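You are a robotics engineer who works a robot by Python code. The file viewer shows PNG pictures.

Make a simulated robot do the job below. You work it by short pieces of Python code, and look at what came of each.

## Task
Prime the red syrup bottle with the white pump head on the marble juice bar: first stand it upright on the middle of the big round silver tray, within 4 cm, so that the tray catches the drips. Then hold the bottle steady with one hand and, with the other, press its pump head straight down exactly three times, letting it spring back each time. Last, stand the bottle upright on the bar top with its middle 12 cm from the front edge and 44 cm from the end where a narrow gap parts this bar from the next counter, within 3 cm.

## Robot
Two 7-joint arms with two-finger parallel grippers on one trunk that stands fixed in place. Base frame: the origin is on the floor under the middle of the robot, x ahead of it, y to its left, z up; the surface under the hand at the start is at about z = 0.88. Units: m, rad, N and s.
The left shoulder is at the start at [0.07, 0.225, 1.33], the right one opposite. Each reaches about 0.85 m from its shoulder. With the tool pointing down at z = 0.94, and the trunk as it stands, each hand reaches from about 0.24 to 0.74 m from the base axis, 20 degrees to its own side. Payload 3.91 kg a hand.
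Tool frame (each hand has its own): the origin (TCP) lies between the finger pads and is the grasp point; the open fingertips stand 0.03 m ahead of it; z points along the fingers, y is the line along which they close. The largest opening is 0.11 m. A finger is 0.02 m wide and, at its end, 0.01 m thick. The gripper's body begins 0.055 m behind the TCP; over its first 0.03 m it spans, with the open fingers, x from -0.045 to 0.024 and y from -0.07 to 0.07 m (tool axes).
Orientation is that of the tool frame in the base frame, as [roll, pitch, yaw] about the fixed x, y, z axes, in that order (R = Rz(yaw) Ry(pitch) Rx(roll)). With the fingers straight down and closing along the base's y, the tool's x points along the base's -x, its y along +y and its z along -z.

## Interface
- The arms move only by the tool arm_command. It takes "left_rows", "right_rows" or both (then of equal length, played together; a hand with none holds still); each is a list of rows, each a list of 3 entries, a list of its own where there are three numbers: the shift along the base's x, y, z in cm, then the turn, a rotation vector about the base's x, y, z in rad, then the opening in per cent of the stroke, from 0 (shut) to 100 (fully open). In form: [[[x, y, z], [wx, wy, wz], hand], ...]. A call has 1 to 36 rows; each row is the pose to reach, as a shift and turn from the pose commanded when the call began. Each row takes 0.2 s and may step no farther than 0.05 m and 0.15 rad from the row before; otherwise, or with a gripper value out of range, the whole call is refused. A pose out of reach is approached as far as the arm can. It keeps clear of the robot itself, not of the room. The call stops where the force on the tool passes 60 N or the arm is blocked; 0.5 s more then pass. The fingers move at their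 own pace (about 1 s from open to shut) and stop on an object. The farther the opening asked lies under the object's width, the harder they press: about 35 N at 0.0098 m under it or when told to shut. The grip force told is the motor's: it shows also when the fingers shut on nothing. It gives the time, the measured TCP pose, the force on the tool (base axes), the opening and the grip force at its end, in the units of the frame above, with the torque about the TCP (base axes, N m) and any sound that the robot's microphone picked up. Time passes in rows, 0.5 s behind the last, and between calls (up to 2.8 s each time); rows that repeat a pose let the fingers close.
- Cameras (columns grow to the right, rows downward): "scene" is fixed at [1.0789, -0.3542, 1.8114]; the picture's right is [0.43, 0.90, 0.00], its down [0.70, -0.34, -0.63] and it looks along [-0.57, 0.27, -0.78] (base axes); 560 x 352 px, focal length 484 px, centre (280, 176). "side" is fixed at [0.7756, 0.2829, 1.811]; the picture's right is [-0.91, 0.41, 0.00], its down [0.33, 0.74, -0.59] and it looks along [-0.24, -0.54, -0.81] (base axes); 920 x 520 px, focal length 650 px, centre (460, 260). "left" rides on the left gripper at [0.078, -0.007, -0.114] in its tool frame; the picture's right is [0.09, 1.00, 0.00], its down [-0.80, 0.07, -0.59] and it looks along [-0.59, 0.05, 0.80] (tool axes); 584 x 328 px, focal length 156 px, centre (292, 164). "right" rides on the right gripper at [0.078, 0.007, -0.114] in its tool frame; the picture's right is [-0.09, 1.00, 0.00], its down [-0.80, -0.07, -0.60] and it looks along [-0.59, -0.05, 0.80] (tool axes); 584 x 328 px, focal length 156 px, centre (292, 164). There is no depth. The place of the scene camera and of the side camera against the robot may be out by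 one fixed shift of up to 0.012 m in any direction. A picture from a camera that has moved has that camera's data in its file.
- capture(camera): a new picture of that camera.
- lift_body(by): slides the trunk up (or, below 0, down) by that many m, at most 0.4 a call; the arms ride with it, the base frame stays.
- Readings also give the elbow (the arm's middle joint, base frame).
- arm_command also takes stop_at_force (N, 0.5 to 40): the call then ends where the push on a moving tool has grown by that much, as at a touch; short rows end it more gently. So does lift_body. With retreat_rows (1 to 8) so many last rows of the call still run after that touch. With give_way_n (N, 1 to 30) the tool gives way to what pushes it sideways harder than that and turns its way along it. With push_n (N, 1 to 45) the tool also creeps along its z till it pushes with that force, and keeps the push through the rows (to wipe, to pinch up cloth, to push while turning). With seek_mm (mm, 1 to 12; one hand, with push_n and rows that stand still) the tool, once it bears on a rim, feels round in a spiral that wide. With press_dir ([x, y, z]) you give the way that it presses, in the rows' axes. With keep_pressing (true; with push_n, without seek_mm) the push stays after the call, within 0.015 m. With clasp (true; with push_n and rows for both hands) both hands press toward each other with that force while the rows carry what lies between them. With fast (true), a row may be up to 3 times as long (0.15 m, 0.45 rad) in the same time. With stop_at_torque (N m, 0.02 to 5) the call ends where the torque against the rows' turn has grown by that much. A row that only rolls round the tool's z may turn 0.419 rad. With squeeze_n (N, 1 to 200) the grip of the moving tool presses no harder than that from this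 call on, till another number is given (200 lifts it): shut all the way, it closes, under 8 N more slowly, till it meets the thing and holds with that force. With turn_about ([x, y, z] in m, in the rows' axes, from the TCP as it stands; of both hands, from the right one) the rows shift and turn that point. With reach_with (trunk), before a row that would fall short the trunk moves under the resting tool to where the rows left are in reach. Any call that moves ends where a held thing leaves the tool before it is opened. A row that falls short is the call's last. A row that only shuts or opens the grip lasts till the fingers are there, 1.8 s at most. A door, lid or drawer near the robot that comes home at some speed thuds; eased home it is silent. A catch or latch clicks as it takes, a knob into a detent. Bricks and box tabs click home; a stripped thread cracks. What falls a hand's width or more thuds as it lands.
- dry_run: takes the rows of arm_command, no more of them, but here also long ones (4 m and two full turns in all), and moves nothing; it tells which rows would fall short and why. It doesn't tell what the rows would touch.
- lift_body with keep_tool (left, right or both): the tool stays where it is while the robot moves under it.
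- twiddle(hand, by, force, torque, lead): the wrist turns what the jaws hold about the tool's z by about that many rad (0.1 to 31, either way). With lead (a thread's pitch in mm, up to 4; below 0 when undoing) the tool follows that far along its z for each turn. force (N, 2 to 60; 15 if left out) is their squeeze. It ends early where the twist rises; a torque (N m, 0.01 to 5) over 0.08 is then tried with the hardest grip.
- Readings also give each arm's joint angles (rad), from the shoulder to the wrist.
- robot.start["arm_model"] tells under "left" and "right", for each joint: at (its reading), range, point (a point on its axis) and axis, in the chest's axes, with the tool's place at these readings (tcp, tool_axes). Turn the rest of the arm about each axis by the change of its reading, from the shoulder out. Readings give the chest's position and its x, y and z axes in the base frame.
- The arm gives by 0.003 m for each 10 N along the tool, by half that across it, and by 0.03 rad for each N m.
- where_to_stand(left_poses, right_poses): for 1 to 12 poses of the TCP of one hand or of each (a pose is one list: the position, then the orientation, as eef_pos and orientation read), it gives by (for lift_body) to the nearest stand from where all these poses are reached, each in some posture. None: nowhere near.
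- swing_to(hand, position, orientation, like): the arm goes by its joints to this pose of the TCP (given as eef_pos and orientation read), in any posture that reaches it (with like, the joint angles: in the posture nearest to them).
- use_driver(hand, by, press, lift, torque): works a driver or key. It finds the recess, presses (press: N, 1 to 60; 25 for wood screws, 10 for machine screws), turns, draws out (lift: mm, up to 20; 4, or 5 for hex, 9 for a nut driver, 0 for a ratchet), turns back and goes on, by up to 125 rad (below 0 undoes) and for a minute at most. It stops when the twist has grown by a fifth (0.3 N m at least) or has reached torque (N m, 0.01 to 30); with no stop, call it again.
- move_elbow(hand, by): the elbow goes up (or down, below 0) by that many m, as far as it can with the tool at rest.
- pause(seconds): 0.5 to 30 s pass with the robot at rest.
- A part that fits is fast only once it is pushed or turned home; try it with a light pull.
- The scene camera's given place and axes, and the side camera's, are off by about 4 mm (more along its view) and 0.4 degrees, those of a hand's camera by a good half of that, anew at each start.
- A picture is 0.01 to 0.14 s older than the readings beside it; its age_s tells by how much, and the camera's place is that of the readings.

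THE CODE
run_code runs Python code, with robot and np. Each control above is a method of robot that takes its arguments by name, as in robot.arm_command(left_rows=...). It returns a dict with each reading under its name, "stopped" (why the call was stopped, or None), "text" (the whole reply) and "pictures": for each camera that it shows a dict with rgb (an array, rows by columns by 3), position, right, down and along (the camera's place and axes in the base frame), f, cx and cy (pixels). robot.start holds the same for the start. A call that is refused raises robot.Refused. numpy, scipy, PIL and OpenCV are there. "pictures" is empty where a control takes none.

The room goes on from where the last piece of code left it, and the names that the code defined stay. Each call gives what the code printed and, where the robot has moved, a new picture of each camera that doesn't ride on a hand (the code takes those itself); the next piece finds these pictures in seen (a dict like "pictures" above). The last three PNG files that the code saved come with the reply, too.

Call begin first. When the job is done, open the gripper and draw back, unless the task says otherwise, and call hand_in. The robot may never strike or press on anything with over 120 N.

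Request:
begin()

```text
The code runs in /workdir/runs/start0.
time_s: 0.0
left_eef_pos: [0.4959, 0.1272, 1.29]
left_orientation: [3.139, -0.003, -3.139]
left_force: [0.4, 0.8, -0.5]
left_torque: [0.03, 0.02, -0.02]
left_opening: 0.1099
left_finger_force: 0.1
left_joint angles: [2.443, 0.37, -2.108, 1.55, -1.461, 0.796, 2.569]
left_elbow: [0.2629, 0.3182, 1.5425]
right_eef_pos: [0.4233, -0.2867, 1.3313]
right_orientation: [3.14, 0.0, 3.141]
right_force: [0.4, -0.4, 0.2]
right_torque: [-0.03, 0.02, 0.0]
right_opening: 0.1101
right_finger_force: 0.1
right_joint angles: [-0.209, 2.512, 0.571, 1.819, -1.463, 0.925, 2.262]
right_elbow: [0.1356, -0.3935, 1.5719]
trunk travel left (down, up): [-0.825, 0.115]
chest position: [0.0048, 0.0008, 1.329]
chest axes: [[1.0, 0.0004, -0.0037], [-0.0004, 1.0, 0.0007], [0.0037, -0.0007, 1.0]]
at 0 s; pictures: scene, side
```

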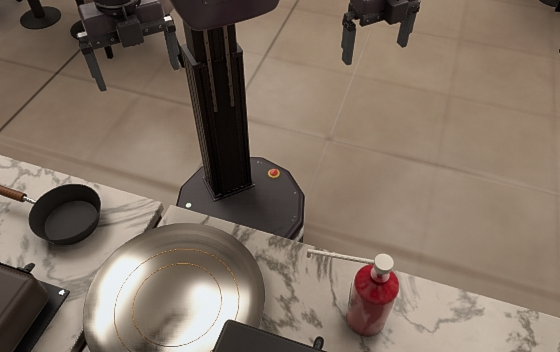

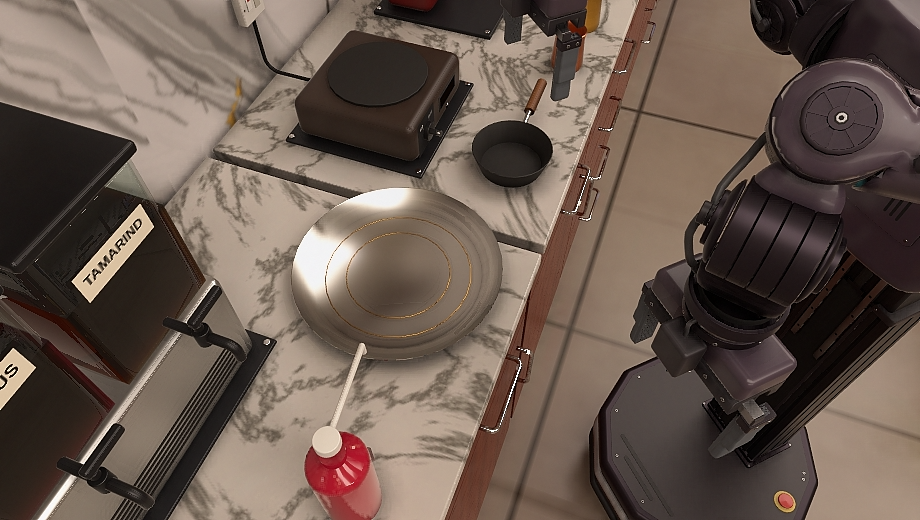

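```python
from PIL import Image
import cv2
print(robot.start.keys())
print({k:v for k,v in robot.start.items() if k not in('pictures','text')})
P0=robot.start['pictures']
for k,p in P0.items(): print(k,{a:b for a,b in p.items() if a!='rgb'})
def save(p,name,scale=1,box=None):
    im=Image.fromarray(np.asarray(p['rgb'] if isinstance(p,dict) else p).astype(np.uint8))
    if box: im=im.crop(box)
    if scale!=1: im=im.resize((int(im.width*scale),int(im.height*scale)),Image.LANCZOS)
    im.save(name)
r=robot.capture(camera='left'); print(r.keys()); L0=r['pictures']['left']
R0=robot.capture(camera='right')['pictures']['right']
save(L0,'l.png',2);save(R0,'r.png',2);save(P0['scene'],'s.png',2.5)
```

```text
dict_keys(['stopped', 'text', 'time_s', 'left_eef_pos', 'left_orientation', 'left_force', 'left_torque', 'left_opening', 'left_finger_force', 'left_joint angles', 'left_elbow', 'right_eef_pos', 'right_orientation', 'right_force', 'right_torque', 'right_opening', 'right_finger_force', 'right_joint angles', 'right_elbow', 'trunk travel left (down, up)', 'chest position', 'chest axes', 'pictures', 'arm_model'])
{'stopped': None, 'time_s': 0.0, 'left_eef_pos': [0.4959, 0.1272, 1.29], 'left_orientation': [3.139, -0.003, -3.139], 'left_force': [0.4, 0.8, -0.5], 'left_torque': [0.03, 0.02, -0.02], 'left_opening': 0.1099, 'left_finger_force': 0.1, 'left_joint angles': [2.443, 0.37, -2.108, 1.55, -1.461, 0.796, 2.569], 'left_elbow': [0.2629, 0.3182, 1.5425], 'right_eef_pos': [0.4233, -0.2867, 1.3313], 'right_orientation': [3.14, 0.0, 3.141], 'right_force': [0.4, -0.4, 0.2], 'right_torque': [-0.03, 0.02, 0.0], 'right_opening': 0.1101, 'right_finger_force': 0.1, 'right_joint angles': [-0.209, 2.512, 0.571, 1.819, -1.463, 0.925, 2.262], 'right_elbow': [0.1356, -0.3935, 1.5719], 'trunk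 travel left (down, up)': [-0.825, 0.115], 'chest position': [0.0048, 0.0008, 1.329], 'chest axes': [[1.0, 0.0004, -0.0037], [-0.0004, 1.0, 0.0007], [0.0037, -0.0007, 1.0]], 'arm_model': {'left': {'at': [2.44381, 0.37036, -2.10766, 1.54968, -1.46136, 0.79604, 2.56965], 'range': [[-1.15192, 2.96706], [-0.40143, 2.56563], [-2.56563, 2.56563], [0.03491, 2.51327], [-1.46608, 1.46608], [-2.00713, 2.00713], [-3.00197, 3.00197]], 'point': [[0.0651, 0.1559, 0.0003], [0.0651, 0.2259, 0.0003], [0.1187, 0.2585, 0.0648], [0.2558, 0.3186, 0.2134], [0.4397, 0.1001, 0.2072], [0.4851, 0.1291, 0.155], [0.4854, 0.1291, 0.1]], 'axis': [[0.0, -1.0, 0.0007], [-0.7687, 0.0004, 0.6396], [-0.5963, -0.3624, -0.7163], [0.5422, 0.4762, -0.6923], [-0.5836, -0.3793, -0.718], [-0.5417, 0.8406, -0.0037], [-0.0061, 0.0005, 1.0]], 'slides': [False, False, False, False, False, False, False], 'tcp': [0.4863, 0.129, -0.035], 'tool_axes': [[-1.0, -0.0006, -0.0061], [-0.0006, 1.0, -0.0005], [0.0061, -0.0005, -1.0]]}, 'right': {'at': [-0.20979, 2.51118, 0.57002, 1.81863, -1.46293, 0.92485, 2.26107], 'range': [[-1.15192, 2.96706], [-0.40143, 2.56563], [-2.56563, 2.56563], [0.03491, 2.51327], [-1.46608, 1.46608], [-2.00713, 2.00713], [-3.00197, 3.00197]], 'point': [[0.0651, -0.1541, 0.0005], [0.0651, -0.2241, 0.0006], [0.0799, -0.2771, 0.0718], [0.1324, -0.3921, 0.2407], [0.3741, -0.2397, 0.2398], [0.4125, -0.2859, 0.1949], [0.4129, -0.2859, 0.1399]], 'axis': [[0.0, -1.0, 0.0007], [-0.9789, 0.0001, 0.2045], [0.1652, -0.5889, 0.7911], [-0.4267, 0.6805, 0.5957], [0.3783, -0.464, 0.801], [0.7708, 0.6371, 0.005], [0.0065, 0.0, -1.0]], 'slides': [False, False, False, False, False, False, False], 'tcp': [0.4138, -0.2859, 0.0049], 'tool_axes': [[-1.0, -0.0004, -0.0065], [-0.0004, 1.0, 0.0], [0.0065, 0.0, -1.0]]}}}
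scene {'position': array([ 1.0789, -0.3542,  1.8114]), 'right': array([0.4345, 0.9007, 0.    ]), 'down': array([ 0.6988, -0.3371, -0.6309]), 'along': array([-0.5682,  0.2741, -0.7759]), 'f': 483.6, 'cx': 280.0, 'cy': 176.0, 'age_s': 0.113}
right {'position': array([ 0.3449, -0.2804,  1.4453]), 'right': array([ 8.99e-02,  9.96e-01, -3.00e-04]), 'down': array([ 0.8014, -0.0723,  0.5937]), 'along': array([ 0.5914, -0.0536, -0.8046]), 'f': 155.7, 'cx': 292.0, 'cy': 164.0, 'age_s': 0.137}
left {'position': array([0.4195, 0.1198, 1.405 ]), 'right': array([-8.840e-02,  9.961e-01,  4.000e-04]), 'down': array([0.8019, 0.0709, 0.5933]), 'along': array([ 0.591 ,  0.0528, -0.805 ]), 'f': 155.7, 'cx': 292.0, 'cy': 164.0, 'age_s': 0.125}
side {'position': array([0.7756, 0.2829, 1.811 ]), 'right': array([-0.9111,  0.4121,  0.    ]), 'down': array([ 0.3328,  0.7358, -0.5897]), 'along': array([-0.243 , -0.5373, -0.8076]), 'f': 649.9, 'cx': 460.0, 'cy': 260.0, 'age_s': 0.13}
dict_keys(['stopped', 'text', 'taken', 'pictures'])
at 0 s; pictures: l.png, r.png, s.png
```

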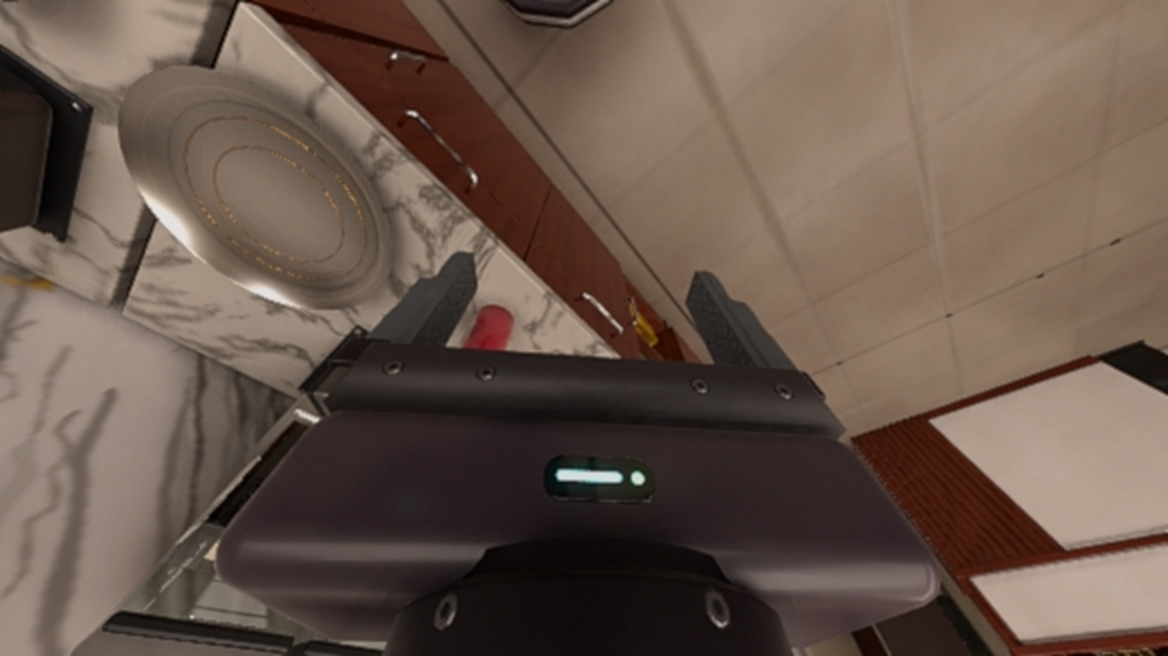

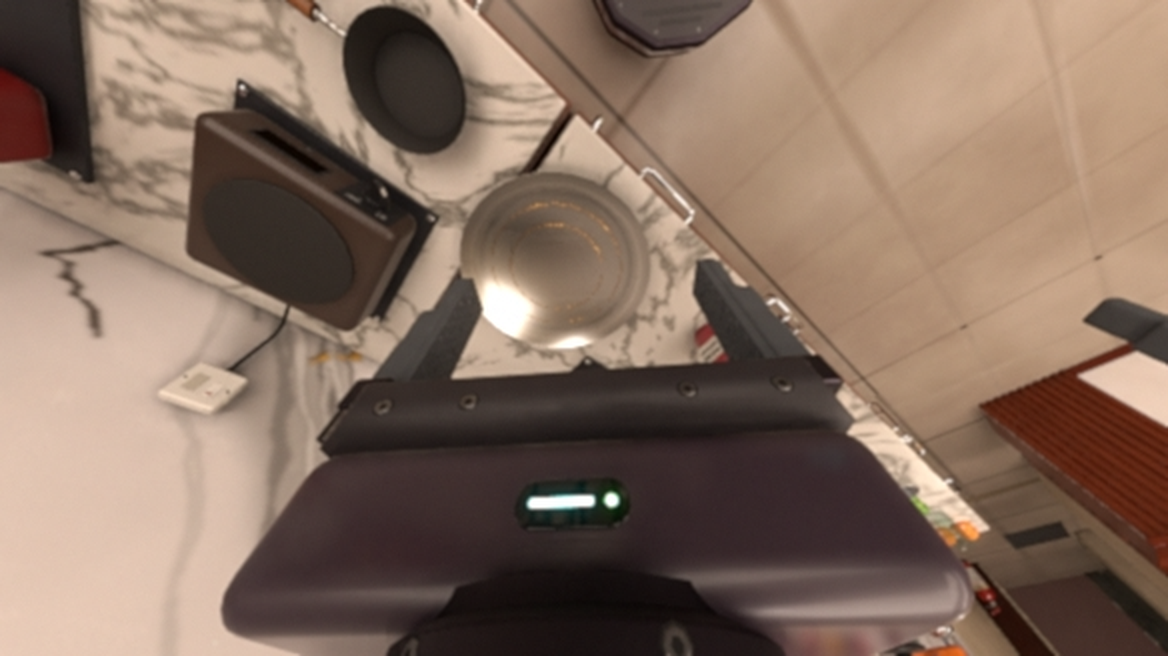

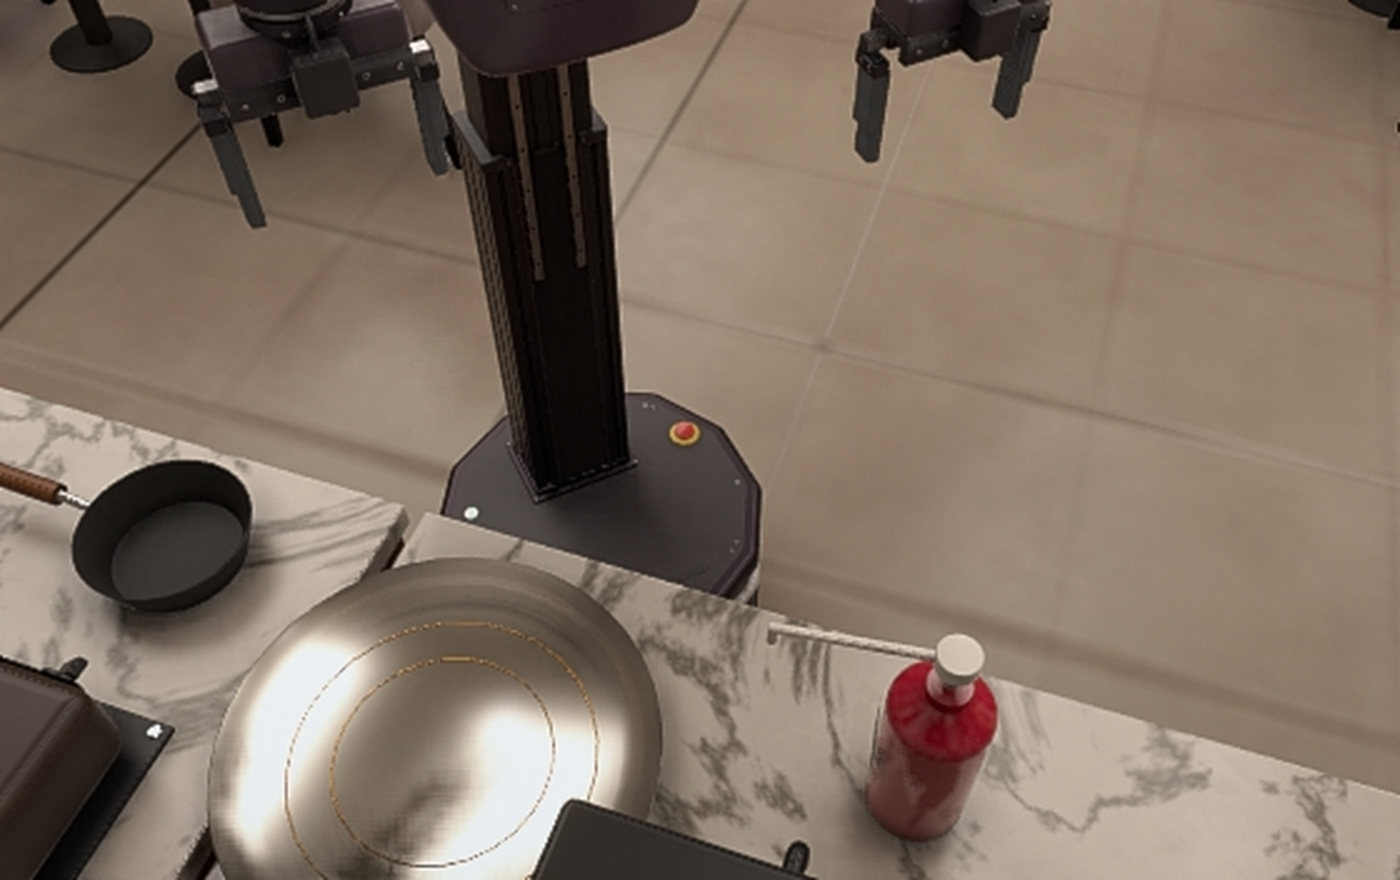

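```python
from PIL import ImageDraw
def grid(p,name,box,scale,step=10):
    im=Image.fromarray(np.asarray(p['rgb']).astype(np.uint8)).crop(box)
    im=im.resize((int(im.width*scale),int(im.height*scale)),Image.BICUBIC)
    d=ImageDraw.Draw(im)
    for x in range((box[0]//step+1)*step,box[2],step):
        X=(x-box[0])*scale; d.line([X,0,X,8],fill=(0,255,255)); d.text((X+2,8),str(x),fill=(0,255,255))
    for y in range((box[1]//step+1)*step,box[3],step):
        Y=(y-box[1])*scale; d.line([0,Y,8,Y],fill=(0,255,255)); d.text((10,Y-5),str(y),fill=(0,255,255))
    im.save(name)
grid(P0['scene'],'a.png',(290,230,420,352),8)
grid(P0['side'],'b.png',(280,330,420,520),6)
grid(P0['side'],'c.png',(190,140,580,380),3.5,20)
```

```text
at 0 s; pictures: a.png, b.png, c.png
```

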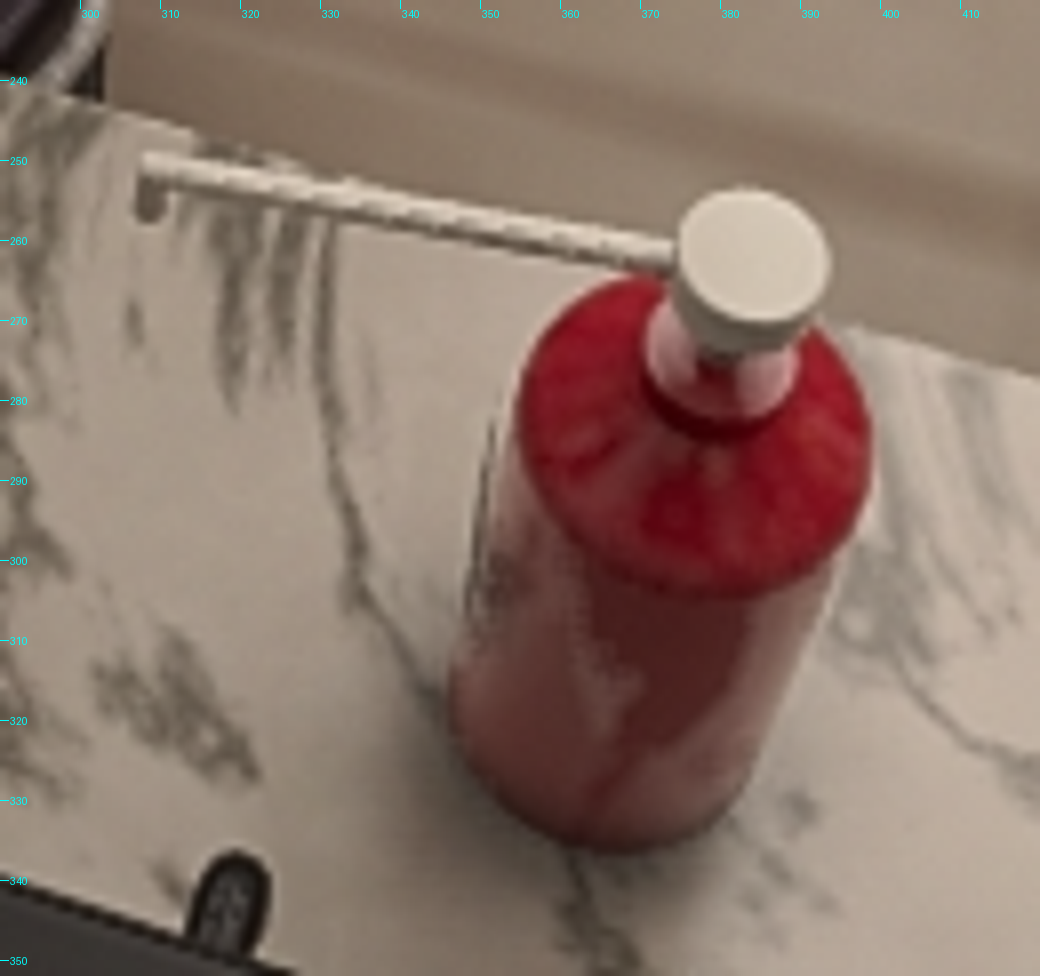

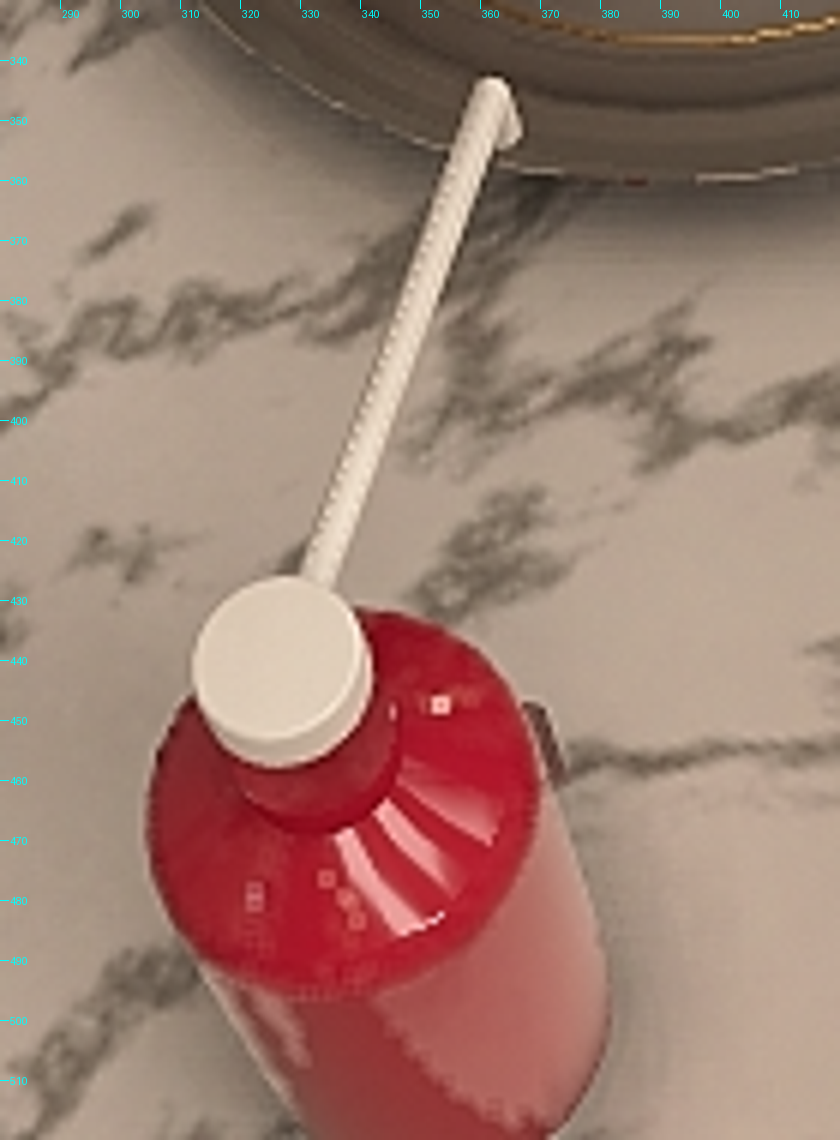

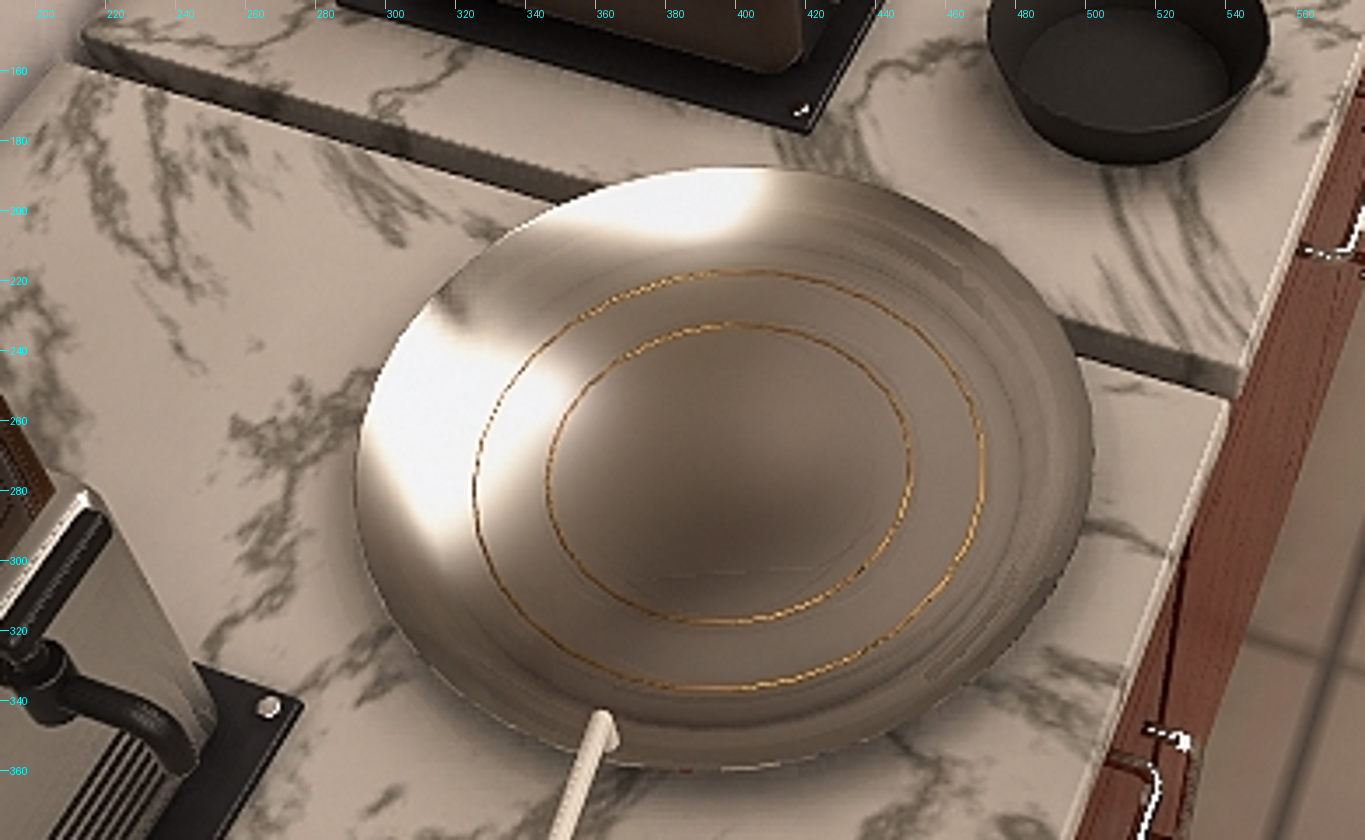

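```python
def ray(p,u,v):
    d=np.array(p['along'])+np.array(p['right'])*(u-p['cx'])/p['f']+np.array(p['down'])*(v-p['cy'])/p['f']
    return np.array(p['position']),d/np.linalg.norm(d)
def onz(p,u,v,z):
    o,d=ray(p,u,v); return o+d*(z-o[2])/d[2]
def tri(*obs):
    A=np.zeros((3,3));b=np.zeros(3);rs=[]
    for p,u,v in obs:
        o,d=ray(p,u,v);M=np.eye(3)-np.outer(d,d);A+=M;b+=M@o;rs.append((o,M))
    x=np.linalg.solve(A,b)
    return x.round(4),[round(float(np.linalg.norm(M@(x-o))),4) for o,M in rs]
def proj(p,X):
    d=np.array(X)-np.array(p['position']);z=d@p['along']
    return np.array([p['cx']+p['f']*(d@p['right'])/z,p['cy']+p['f']*(d@p['down'])/z])
S,D=P0['scene'],P0['side']
print('head top',tri((S,384.3,262),(D,326.3,439.5)))
print('spout elbow',tri((S,309,250.7),(D,362,345)))
print('spout tip',tri((S,308.5,256),(D,364.5,352)))
print('corner',tri((S,170.5,205.3),(D,540.5,254.3)))
print('other corner',tri((S,161.5,202),(D,543.5,245.7)))
print('shoulder',tri((S,376.8,284),(D,337,464)))
print('tray c',tri((S,177.3,305),(D,398,275)))
for z in (0.88,0.89,0.90):
  print(z)
  for u,v in [(540.5,254.3),(498,241),(351,197.5),(211,157.5),(493,380),(447,510)]: print('side',onz(D,u,v,z).round(4))
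  for u,v in [(170.5,205.3),(300,242),(420,277),(559,316)]: print('scene',onz(S,u,v,z).round(4))
grid(P0['scene'],'a.png',(70,190,300,352),5)
grid(P0['side'],'b.png',(400,330,600,520),5)
```

```text
head top (array([ 0.8002, -0.0257,  1.0988]), [0.0024, 0.0024])
spout elbow (array([ 0.7236, -0.1265,  1.093 ]), [0.0018, 0.0018])
spout tip (array([ 0.7229, -0.1263,  1.0741]), [0.0016, 0.0016])
corner (array([ 0.3538, -0.2966,  0.8666]), [0.0005, 0.0005])
other corner (array([ 0.3378, -0.3126,  0.8673]), [0.0014, 0.0014])
shoulder (array([ 0.8002, -0.0253,  1.0184]), [0.0027, 0.0027])
tray c (array([ 0.6046, -0.3612,  0.8661]), [0.0003, 0.0003])
0.88
side [ 0.3593 -0.2888  0.88  ]
side [ 0.4151 -0.347   0.88  ]
side [ 0.6241 -0.5567  0.88  ]
side [ 0.8454 -0.774   0.88  ]
side [ 0.5442 -0.1036  0.88  ]
side [0.6885 0.0466 0.88  ]
scene [ 0.3647 -0.2973  0.88  ]
scene [ 0.5874 -0.0675  0.88  ]
scene [0.7747 0.1224 0.88  ]
scene [0.9669 0.3222 0.88  ]
0.89
side [ 0.3638 -0.2826  0.89  ]
side [ 0.419  -0.3402  0.89  ]
side [ 0.6257 -0.5477  0.89  ]
side [ 0.8447 -0.7627  0.89  ]
side [ 0.5467 -0.0995  0.89  ]
side [0.6895 0.0492 0.89  ]
scene [ 0.3724 -0.2979  0.89  ]
scene [ 0.5927 -0.0706  0.89  ]
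scene [0.7779 0.1173 0.89  ]
scene [0.9681 0.315  0.89  ]
0.9
side [ 0.3683 -0.2765  0.9   ]
side [ 0.4229 -0.3334  0.9   ]
side [ 0.6273 -0.5387  0.9   ]
side [ 0.8439 -0.7513  0.9   ]
side [ 0.5491 -0.0953  0.9   ]
side [0.6904 0.0517 0.9   ]
scene [ 0.3801 -0.2985  0.9   ]
scene [ 0.598  -0.0737  0.9   ]
scene [0.7812 0.1122 0.9   ]
scene [0.9693 0.3077 0.9   ]
at 0 s; pictures: a.png, b.png
```

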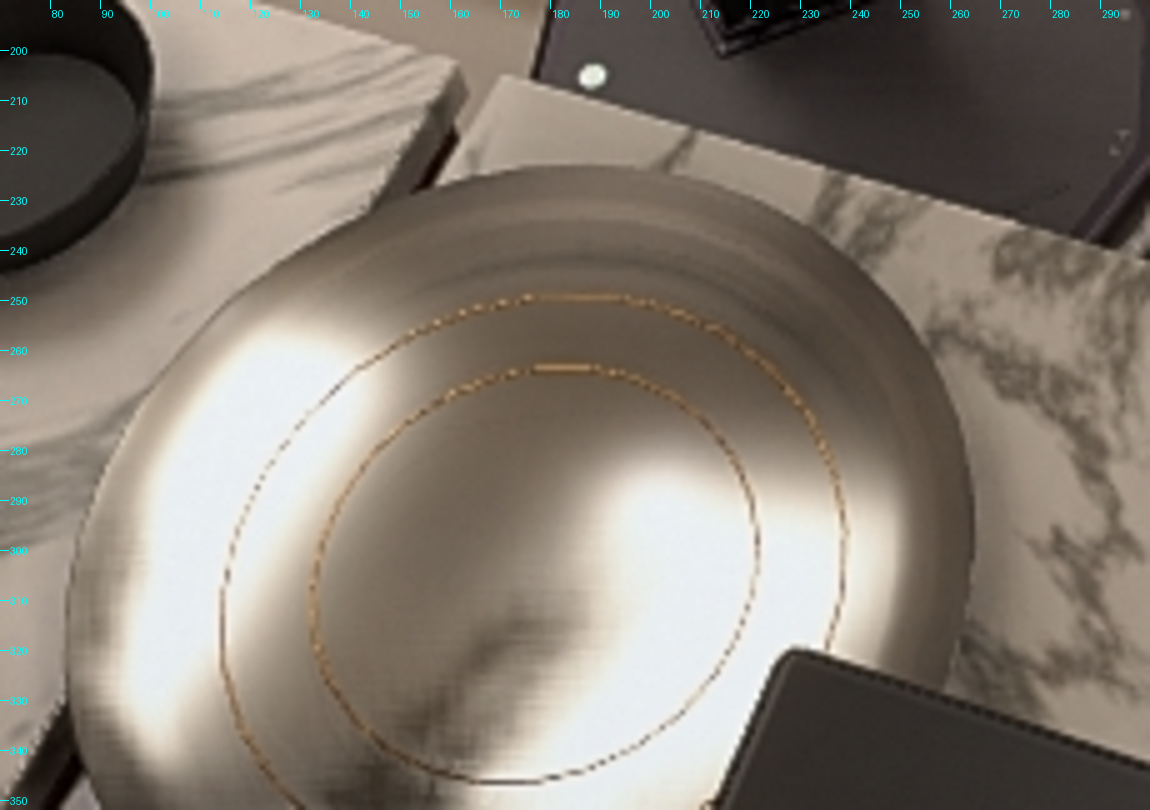

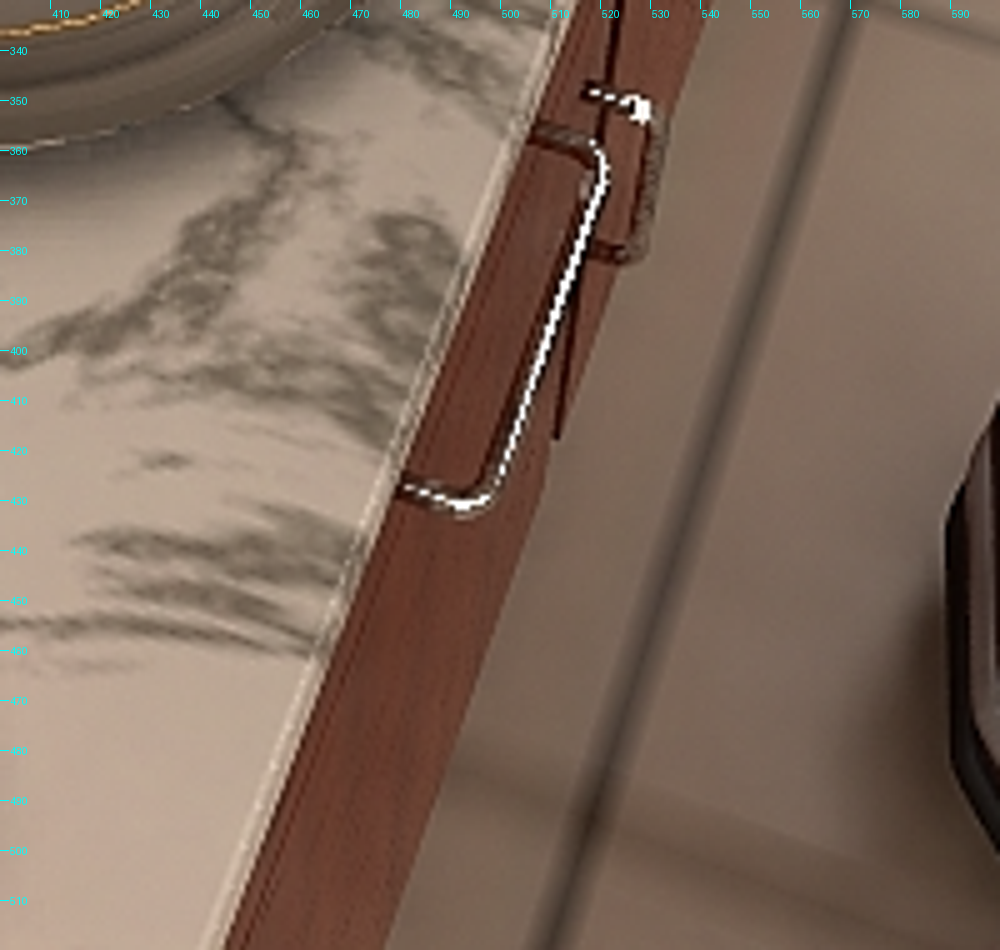

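```python
from scipy.spatial.transform import Rotation as Rot
from scipy.optimize import least_squares
AM=robot.start['arm_model']
def fk(h,q,chestz=1.329):
    m=AM[h];T=np.eye(4);pts=[]
    for i in range(7):
        a=np.array(m['axis'][i]);a=a/np.linalg.norm(a);p=np.array(m['point'][i])
        pts.append((T@np.r_[p,1])[:3])
        Ri=Rot.from_rotvec(a*(q[i]-m['at'][i])).as_matrix();Ti=np.eye(4);Ti[:3,:3]=Ri;Ti[:3,3]=p-Ri@p
        T=T@Ti
    off=np.array([0.0048,0.0008,chestz])
    return (T@np.r_[m['tcp'],1])[:3]+off,T[:3,:3]@np.array(m['tool_axes']).T,np.array(pts)+off
def ik(h,p,R,chestz,q0=None,n=12,seed=0):
    rg=np.array(AM[h]['range']);rng=np.random.default_rng(seed);out=[]
    mid=rg.mean(1);half=(rg[:,1]-rg[:,0])/2
    for k in range(n):
        qs=np.clip(q0,rg[:,0]+.02,rg[:,1]-.02) if (k==0 and q0 is not None) else rng.uniform(rg[:,0],rg[:,1])
        def f(q):
            a,B,_=fk(h,q,chestz);return np.r_[(a-p)*10,Rot.from_matrix(B@R.T).as_rotvec()*2,0.03*((q-mid)/half)**3]
        s=least_squares(f,qs,bounds=(rg[:,0],rg[:,1]),max_nfev=60)
        e=np.linalg.norm(f(s.x)[:6])
        out.append((e,s.x))
    return sorted(out,key=lambda t:t[0])
def side(yaw,tilt,camup=True):
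    y,t=np.radians([yaw,tilt]);z=np.array([np.cos(y)*np.cos(t),np.sin(y)*np.cos(t),-np.sin(t)])
    yy=np.array([-np.sin(y),np.cos(y),0])*(-1 if camup else 1)
    return np.c_[np.cross(yy,z),yy,z]
def rpy(R): return Rot.from_matrix(R).as_euler('xyz').tolist()
def pose(p,R): return [float(x) for x in p]+rpy(R)
print(side(0,0).round(2))
for tilt in (0,15,30):
  for cu in (True,False):
    lp=[pose([0.80,-0.026,0.98],side(-19,tilt,cu)),pose([0.605,-0.361,0.985],side(-47,tilt,cu)),pose([0.605,-0.361,1.04],side(-47,tilt,cu))]
    rp=[pose([0.605,-0.361,1.16],side(-14,90,False)),pose([0.605,-0.361,1.10],side(-14,90,False))]
    try:
        r=robot.where_to_stand(left_poses=lp,right_poses=rp);print(tilt,cu,r['text'])
    except Exception as e: print(e)
```

```text
[[ 0.  0.  1.]
 [ 0. -1.  0.]
 [ 1. -0. -0.]]
code4:34: UserWarning: Gimbal lock detected. Setting third angle to zero since it is not possible to uniquely determine all angles.
  lp=[pose([0.80,-0.026,0.98],side(-19,tilt,cu)),pose([0.605,-0.361,0.985],side(-47,tilt,cu)),pose([0.605,-0.361,1.04],side(-47,tilt,cu))]
0 True by: None
0 False by: None
15 True by: None
15 False by: None
30 True by: None
30 False by: None
at 0 s; pictures: scene, side
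```

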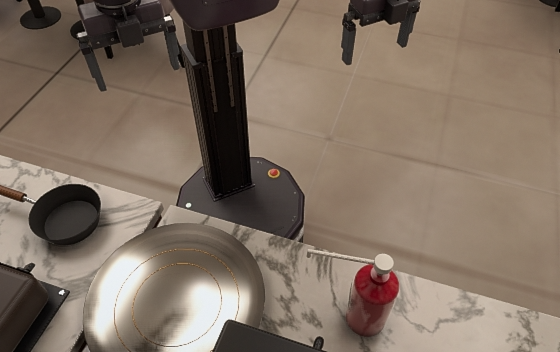

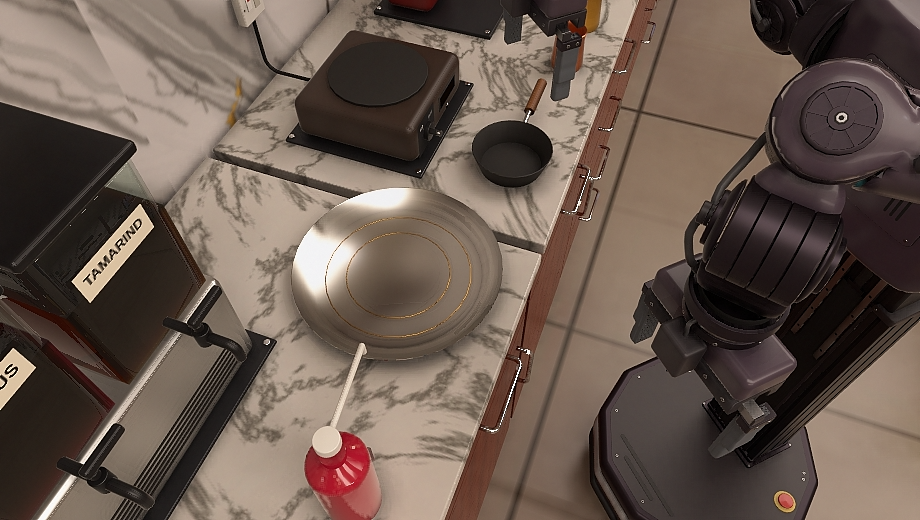

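```python
import warnings;warnings.simplefilter('ignore')
import time
def wts(**k):
    try: return robot.where_to_stand(**k)['text']
    except Exception as e: return str(e)
t=time.time()
for tilt in (5,20):
  for cu in (True,False):
    print('L',tilt,cu,wts(left_poses=[pose([0.80,-0.026,0.98],side(-19,tilt,cu))]),wts(left_poses=[pose([0.605,-0.361,0.985],side(-47,tilt,cu))]))
    print('R',tilt,cu,wts(right_poses=[pose([0.80,-0.026,0.98],side(15,tilt,cu))]),wts(right_poses=[pose([0.605,-0.361,0.985],side(-14,tilt,cu))]))
for tilt in (90,60,45,30,5):
    print('press',tilt,'R',wts(right_poses=[pose([0.605,-0.361,1.12],side(-14,tilt,False))]),'L',wts(left_poses=[pose([0.605,-0.361,1.12],side(-47,tilt,False))]))
print(time.time()-t)
rg=np.array(AM['left']['range'])
for q4 in (0.035,0.2,0.3,0.4,0.5,0.7,1.0):
    q=np.array(AM['left']['at']);q[3]=q4;_,_,pts=fk('left',q);print(q4,np.linalg.norm(pts[5]-pts[1]))
```

```text
L 5 True by: -0.3 by: -0.3
R 5 True by: -0.3 by: 0.0
L 5 False by: -0.3 by: -0.3
R 5 False by: -0.3 by: 0.0
L 20 True by: -0.3 by: None
R 20 True by: -0.3 by: 0.0
L 20 False by: -0.3 by: None
R 20 False by: -0.3 by: 0.0
press 90 R by: 0.0 L by: None
press 60 R by: 0.0 L by: None
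press 45 R by: 0.0 L by: None
press 30 R by: 0.0 L by: None
press 5 R by: 0.0 L by: -0.2
3.073806047439575
0.035 0.5983862608926973
0.2 0.598806340057792
0.3 0.5971085600669023
0.4 0.5939419353209361
0.5 0.5893147611050922
0.7 0.575731135686489
1.0 0.5448289798501712
at 0 s; pictures: scene, side
```

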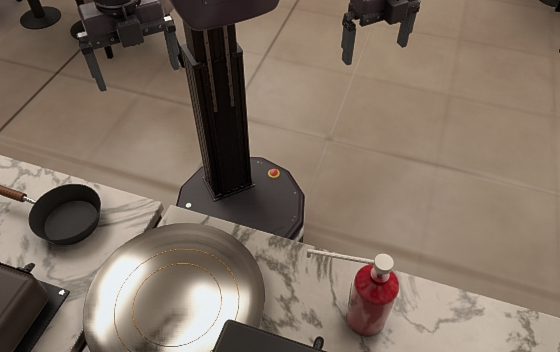

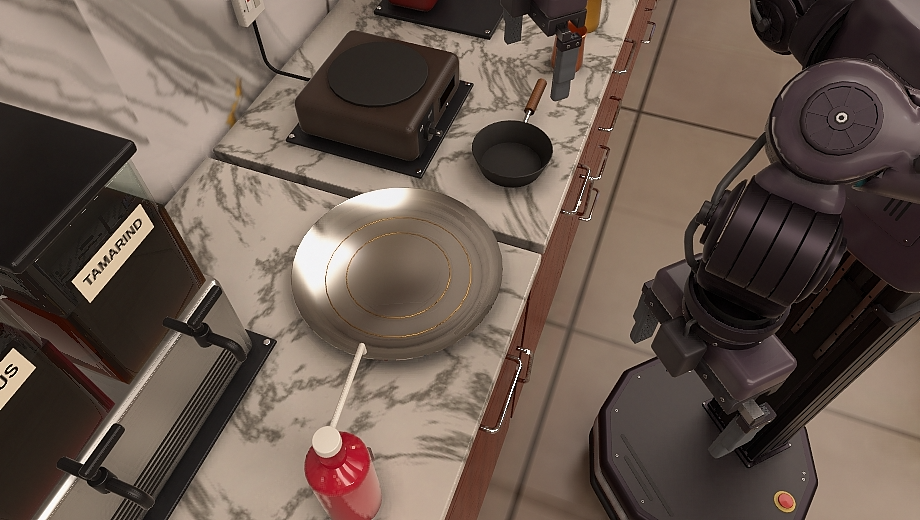

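```python
def cur(r,h): return np.array(r[h+'_eef_pos']),Rot.from_euler('xyz',r[h+'_orientation']).as_matrix()
def tips(r,h):
    p,R=cur(r,h);w=r[h+'_opening']/2;out=[]
    for s in(-1,1):
        out.append([p+R@np.array([x,s*y,0.03]) for x,y in[(-.01,w),(.01,w),(.01,w+.01),(-.01,w+.01),(-.01,w)]])
    return out
def overlay(p,name,box,scale,lines,step=10,dots=()):
    grid(p,name,box,scale,step);im=Image.open(name);d=ImageDraw.Draw(im)
    for L in lines:
        pts=[tuple((proj(p,X)-np.array(box[:2]))*scale) for X in L];d.line(pts,fill=(0,255,0),width=1)
    for X in dots:
        u,v=(proj(p,X)-np.array(box[:2]))*scale;d.ellipse([u-2,v-2,u+2,v+2],fill=(0,255,255))
    im.save(name)
def circ(c,r,n=60): return [np.array(c)+r*np.array([np.cos(a),np.sin(a),0]) for a in np.linspace(0,2*np.pi,n)]
T=tips(robot.start,'left')+tips(robot.start,'right')
overlay(S,'a.png',(60,0,430,110),4,T)
overlay(D,'b.png',(480,0,620,120),6,T)
overlay(D,'c.png',(610,290,790,480),5,T)
np.set_printoptions(precision=3,suppress=True,linewidth=150)
for name,h,p,R in [('pick','left',[0.795,-0.024,0.985],side(-19,10)),('tray','left',[0.590,-0.345,0.99],side(-47,10)),('press','right',[0.594,-0.349,1.16],side(-14,80,False))]:
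    for e,q in ik(h,np.array(p),R,1.10,n=8)[:5]:
        print(name,round(e,3),q,fk(h,q,1.10)[2][3])
```

```text
pick 0.0 [ 1.355  0.265 -1.454  1.09  -0.044 -0.499 -1.716] [0.359 0.286 1.04 ]
pick 0.0 [ 1.355  0.265 -1.454  1.09  -0.044 -0.499 -1.716] [0.359 0.286 1.04 ]
pick 0.0 [ 1.355  0.265 -1.454  1.09  -0.044 -0.499 -1.716] [0.359 0.286 1.04 ]
pick 0.0 [ 1.355  0.265 -1.454  1.09  -0.044 -0.499 -1.716] [0.359 0.286 1.04 ]
pick 0.0 [ 1.207  0.231 -1.203  1.09  -0.04  -0.507 -1.978] [0.35  0.277 1.003]
tray 0.0 [ 1.365 -0.247 -1.55   1.057 -0.054 -0.5   -1.711] [0.35  0.134 1.043]
tray 0.0 [ 1.365 -0.247 -1.55   1.057 -0.054 -0.5   -1.711] [0.35  0.134 1.043]
tray 0.0 [ 1.365 -0.247 -1.55   1.057 -0.054 -0.5   -1.711] [0.35  0.134 1.043]
tray 0.0 [ 1.365 -0.247 -1.55   1.057 -0.054 -0.5   -1.711] [0.35  0.134 1.043]
tray 0.0 [ 1.365 -0.247 -1.55   1.057 -0.054 -0.5   -1.711] [0.35  0.134 1.043]
press 0.001 [ 2.532  0.049  2.549  0.993  1.183  1.209 -2.211] [ 0.254 -0.249  1.337]
press 0.223 [ 2.184 -0.06   2.566  0.548 -1.466  2.007  1.673] [ 0.324 -0.216  1.26 ]
press 0.223 [ 2.184 -0.06   2.566  0.548 -1.466  2.007  1.673] [ 0.324 -0.216  1.26 ]
press 0.323 [-0.589  2.566  0.75   1.14  -1.466  0.663  2.171] [ 0.225 -0.375  1.309]
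press 0.551 [-0.844  2.566  0.363  0.649  1.466  2.007 -1.682] [ 0.273 -0.381  1.257]
at 0 s; pictures: a.png, b.png, c.png
```

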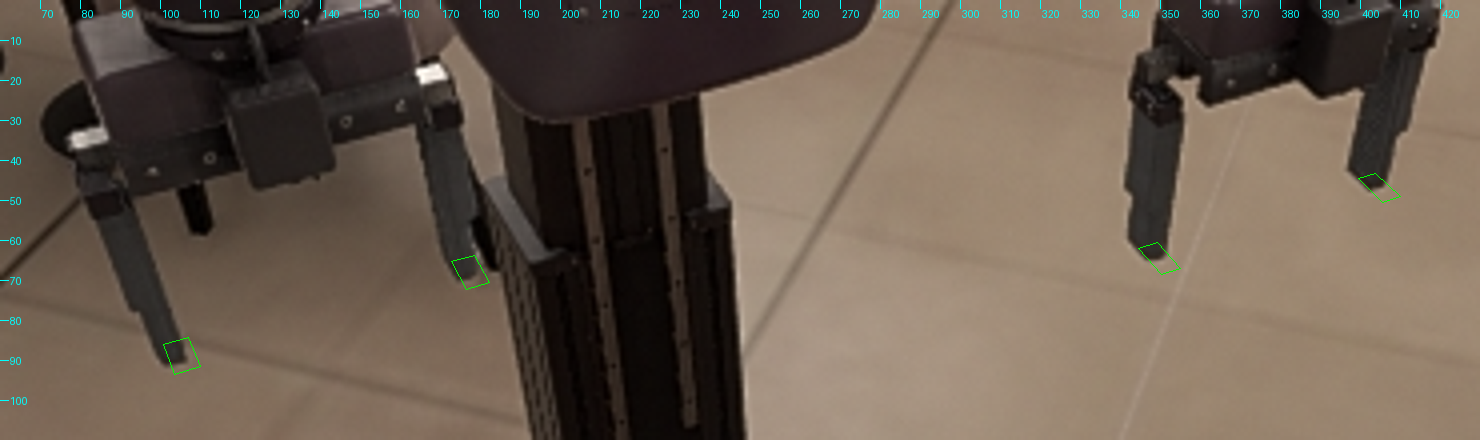

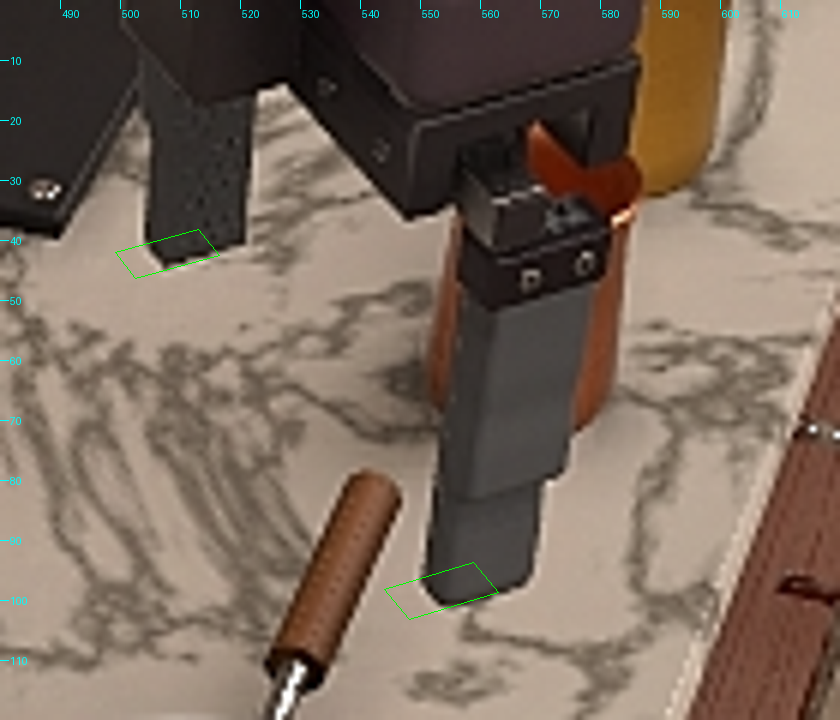

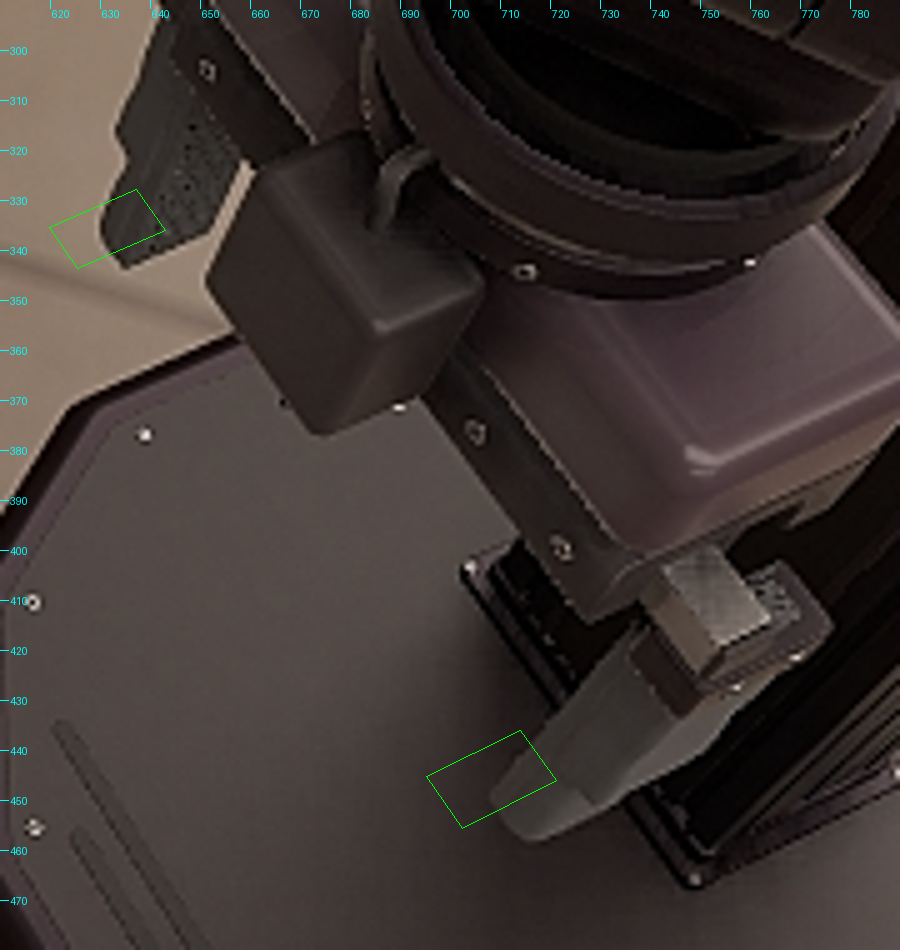

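```python
allT=[np.array(X) for L in T for X in L[:4]]
obsS=[((103.4,93.3),(101.5,91.5)),((176.5,72.2),(174.3,70.2)),((350.3,68.5),(346.8,65.3)),((405.7,50.3),(401.5,47.3))]
obsD=[((502.6,46.4),(507.3,44.7)),((548,103.2),(553.7,101.3)),((625.5,343.6),(634.7,343.8)),((702.4,455.6),(716,458.6))]
def near(p,uv): return min(allT,key=lambda X:np.linalg.norm(proj(p,X)-uv))
CS=[(near(S,np.array(a)),np.array(b)) for a,b in obsS];CD=[(near(D,np.array(a)),np.array(b)) for a,b in obsD]
def adj(p,sh,rv=(0,0,0)):
    q=dict(p);Rm=Rot.from_rotvec(rv).as_matrix();q['position']=np.array(p['position'])+sh
    for k in('right','down','along'): q[k]=Rm@np.array(p[k])
    return q
pairs=[((384.3,262),(326.3,439.5)),((309,250.7),(362,345)),((170.5,205.3),(540.5,254.3)),((161.5,202),(543.5,245.7))]
def cams(x): return adj(S,x[:3]+x[3:6],x[9:12]),adj(D,x[:3]+x[6:9],x[12:15])
def f(x):
    s,d=cams(x);r=[]
    for X,uv in CS: r+=list((proj(s,X)-uv)/0.8)
    for X,uv in CD: r+=list((proj(d,X)-uv)/1.0)
    for a,b in pairs:
        o1,d1=ray(s,*a);o2,d2=ray(d,*b);n=np.cross(d1,d2);r.append((o1-o2)@n/np.linalg.norm(n)/0.0015)
    return np.r_[r,x[:3]/0.007,x[3:9]/0.003,x[9:]/0.005]
sol=least_squares(f,np.zeros(15));xc=sol.x;print(xc*1000,sol.fun)
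S2,D2=cams(xc)
for n,(a,b) in zip(['head','spout','corner','corner2','tray'],pairs+[((177.3,305),(398,275))]): print(n,tri((S2,*a),(D2,*b)))
C=np.array([0.597,-0.361])
for yaw in (-65,-55,-45,-35):
  print('Lhold',yaw,[wts(left_poses=[pose([*C,0.99],side(yaw,t))]) for t in (0.5,10,20,30)])
for yaw in (-65,-55,-45,-35):
  print('Lpress',yaw,[wts(left_poses=[pose([*(C-0.02*side(yaw,t)[:2,2]),z],side(yaw,t)) for z in(1.10,1.16)]) for t in (0.5,10,20,30)])
for t in (90,80,70,60,45,30):
  print('both',t,[wts(left_poses=[pose([*C,0.99],side(-50,5))],right_poses=[pose([*C,z],side(yw,t,cu)) for z in(1.10,1.16)]) for yw,cu in((-14,False),(-14,True),(30,False),(30,True))])
```

```text
[ 4.56  -4.84  -4.143  1.366  1.304  1.664 -0.529 -2.193 -2.425  0.654  1.759 -8.439 -1.81  -2.503 -3.516] [-0.256 -0.099 -0.282 -0.274  0.48   0.372  0.783  0.249  0.197 -0.17   0.578  0.295  0.645  0.6   -0.996 -0.872 -0.212 -0.202 -1.364  1.296  0.651
 -0.691 -0.592  0.455  0.435  0.555 -0.176 -0.731 -0.808  0.131  0.352 -1.688 -0.362 -0.501 -0.703]
head (array([ 0.807, -0.029,  1.101]), [0.0002, 0.0002])
spout (array([ 0.73 , -0.129,  1.096]), [0.0002, 0.0002])
corner (array([ 0.365, -0.294,  0.875]), [0.001, 0.001])
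corner2 (array([ 0.35 , -0.31 ,  0.876]), [0.001, 0.001])
tray (array([ 0.612, -0.36 ,  0.872]), [0.0007, 0.0007])
Lhold -65 ['by: -0.3', 'by: -0.3', 'by: -0.2', 'by: None']
Lhold -55 ['by: -0.3', 'by: -0.3', 'by: -0.2', 'by: None']
Lhold -45 ['by: None', 'by: -0.2', 'by: None', 'by: None']
Lhold -35 ['by: None', 'by: None', 'by: None', 'by: None']
Lpress -65 ['by: -0.2', 'by: -0.1', 'by: -0.1', 'by: -0.1']
Lpress -55 ['by: -0.2', 'by: -0.1', 'by: -0.1', 'by: -0.1']
Lpress -45 ['by: -0.1', 'by: 0.0', 'by: 0.0', 'by: None']
Lpress -35 ['by: None', 'by: None', 'by: None', 'by: None']
both 90 ['by: None', 'by: None', 'by: None', 'by: None']
both 80 ['by: -0.2', 'by: -0.2', 'by: -0.2', 'by: -0.2']
both 70 ['by: -0.2', 'by: -0.2', 'by: -0.2', 'by: -0.2']
both 60 ['by: -0.3', 'by: -0.3', 'by: -0.2', 'by: -0.2']
both 45 ['by: -0.3', 'by: -0.3', 'by: -0.3', 'by: -0.3']
both 30 ['by: -0.3', 'by: -0.3', 'by: -0.3', 'by: -0.3']
at 0 s; pictures: scene, side
```

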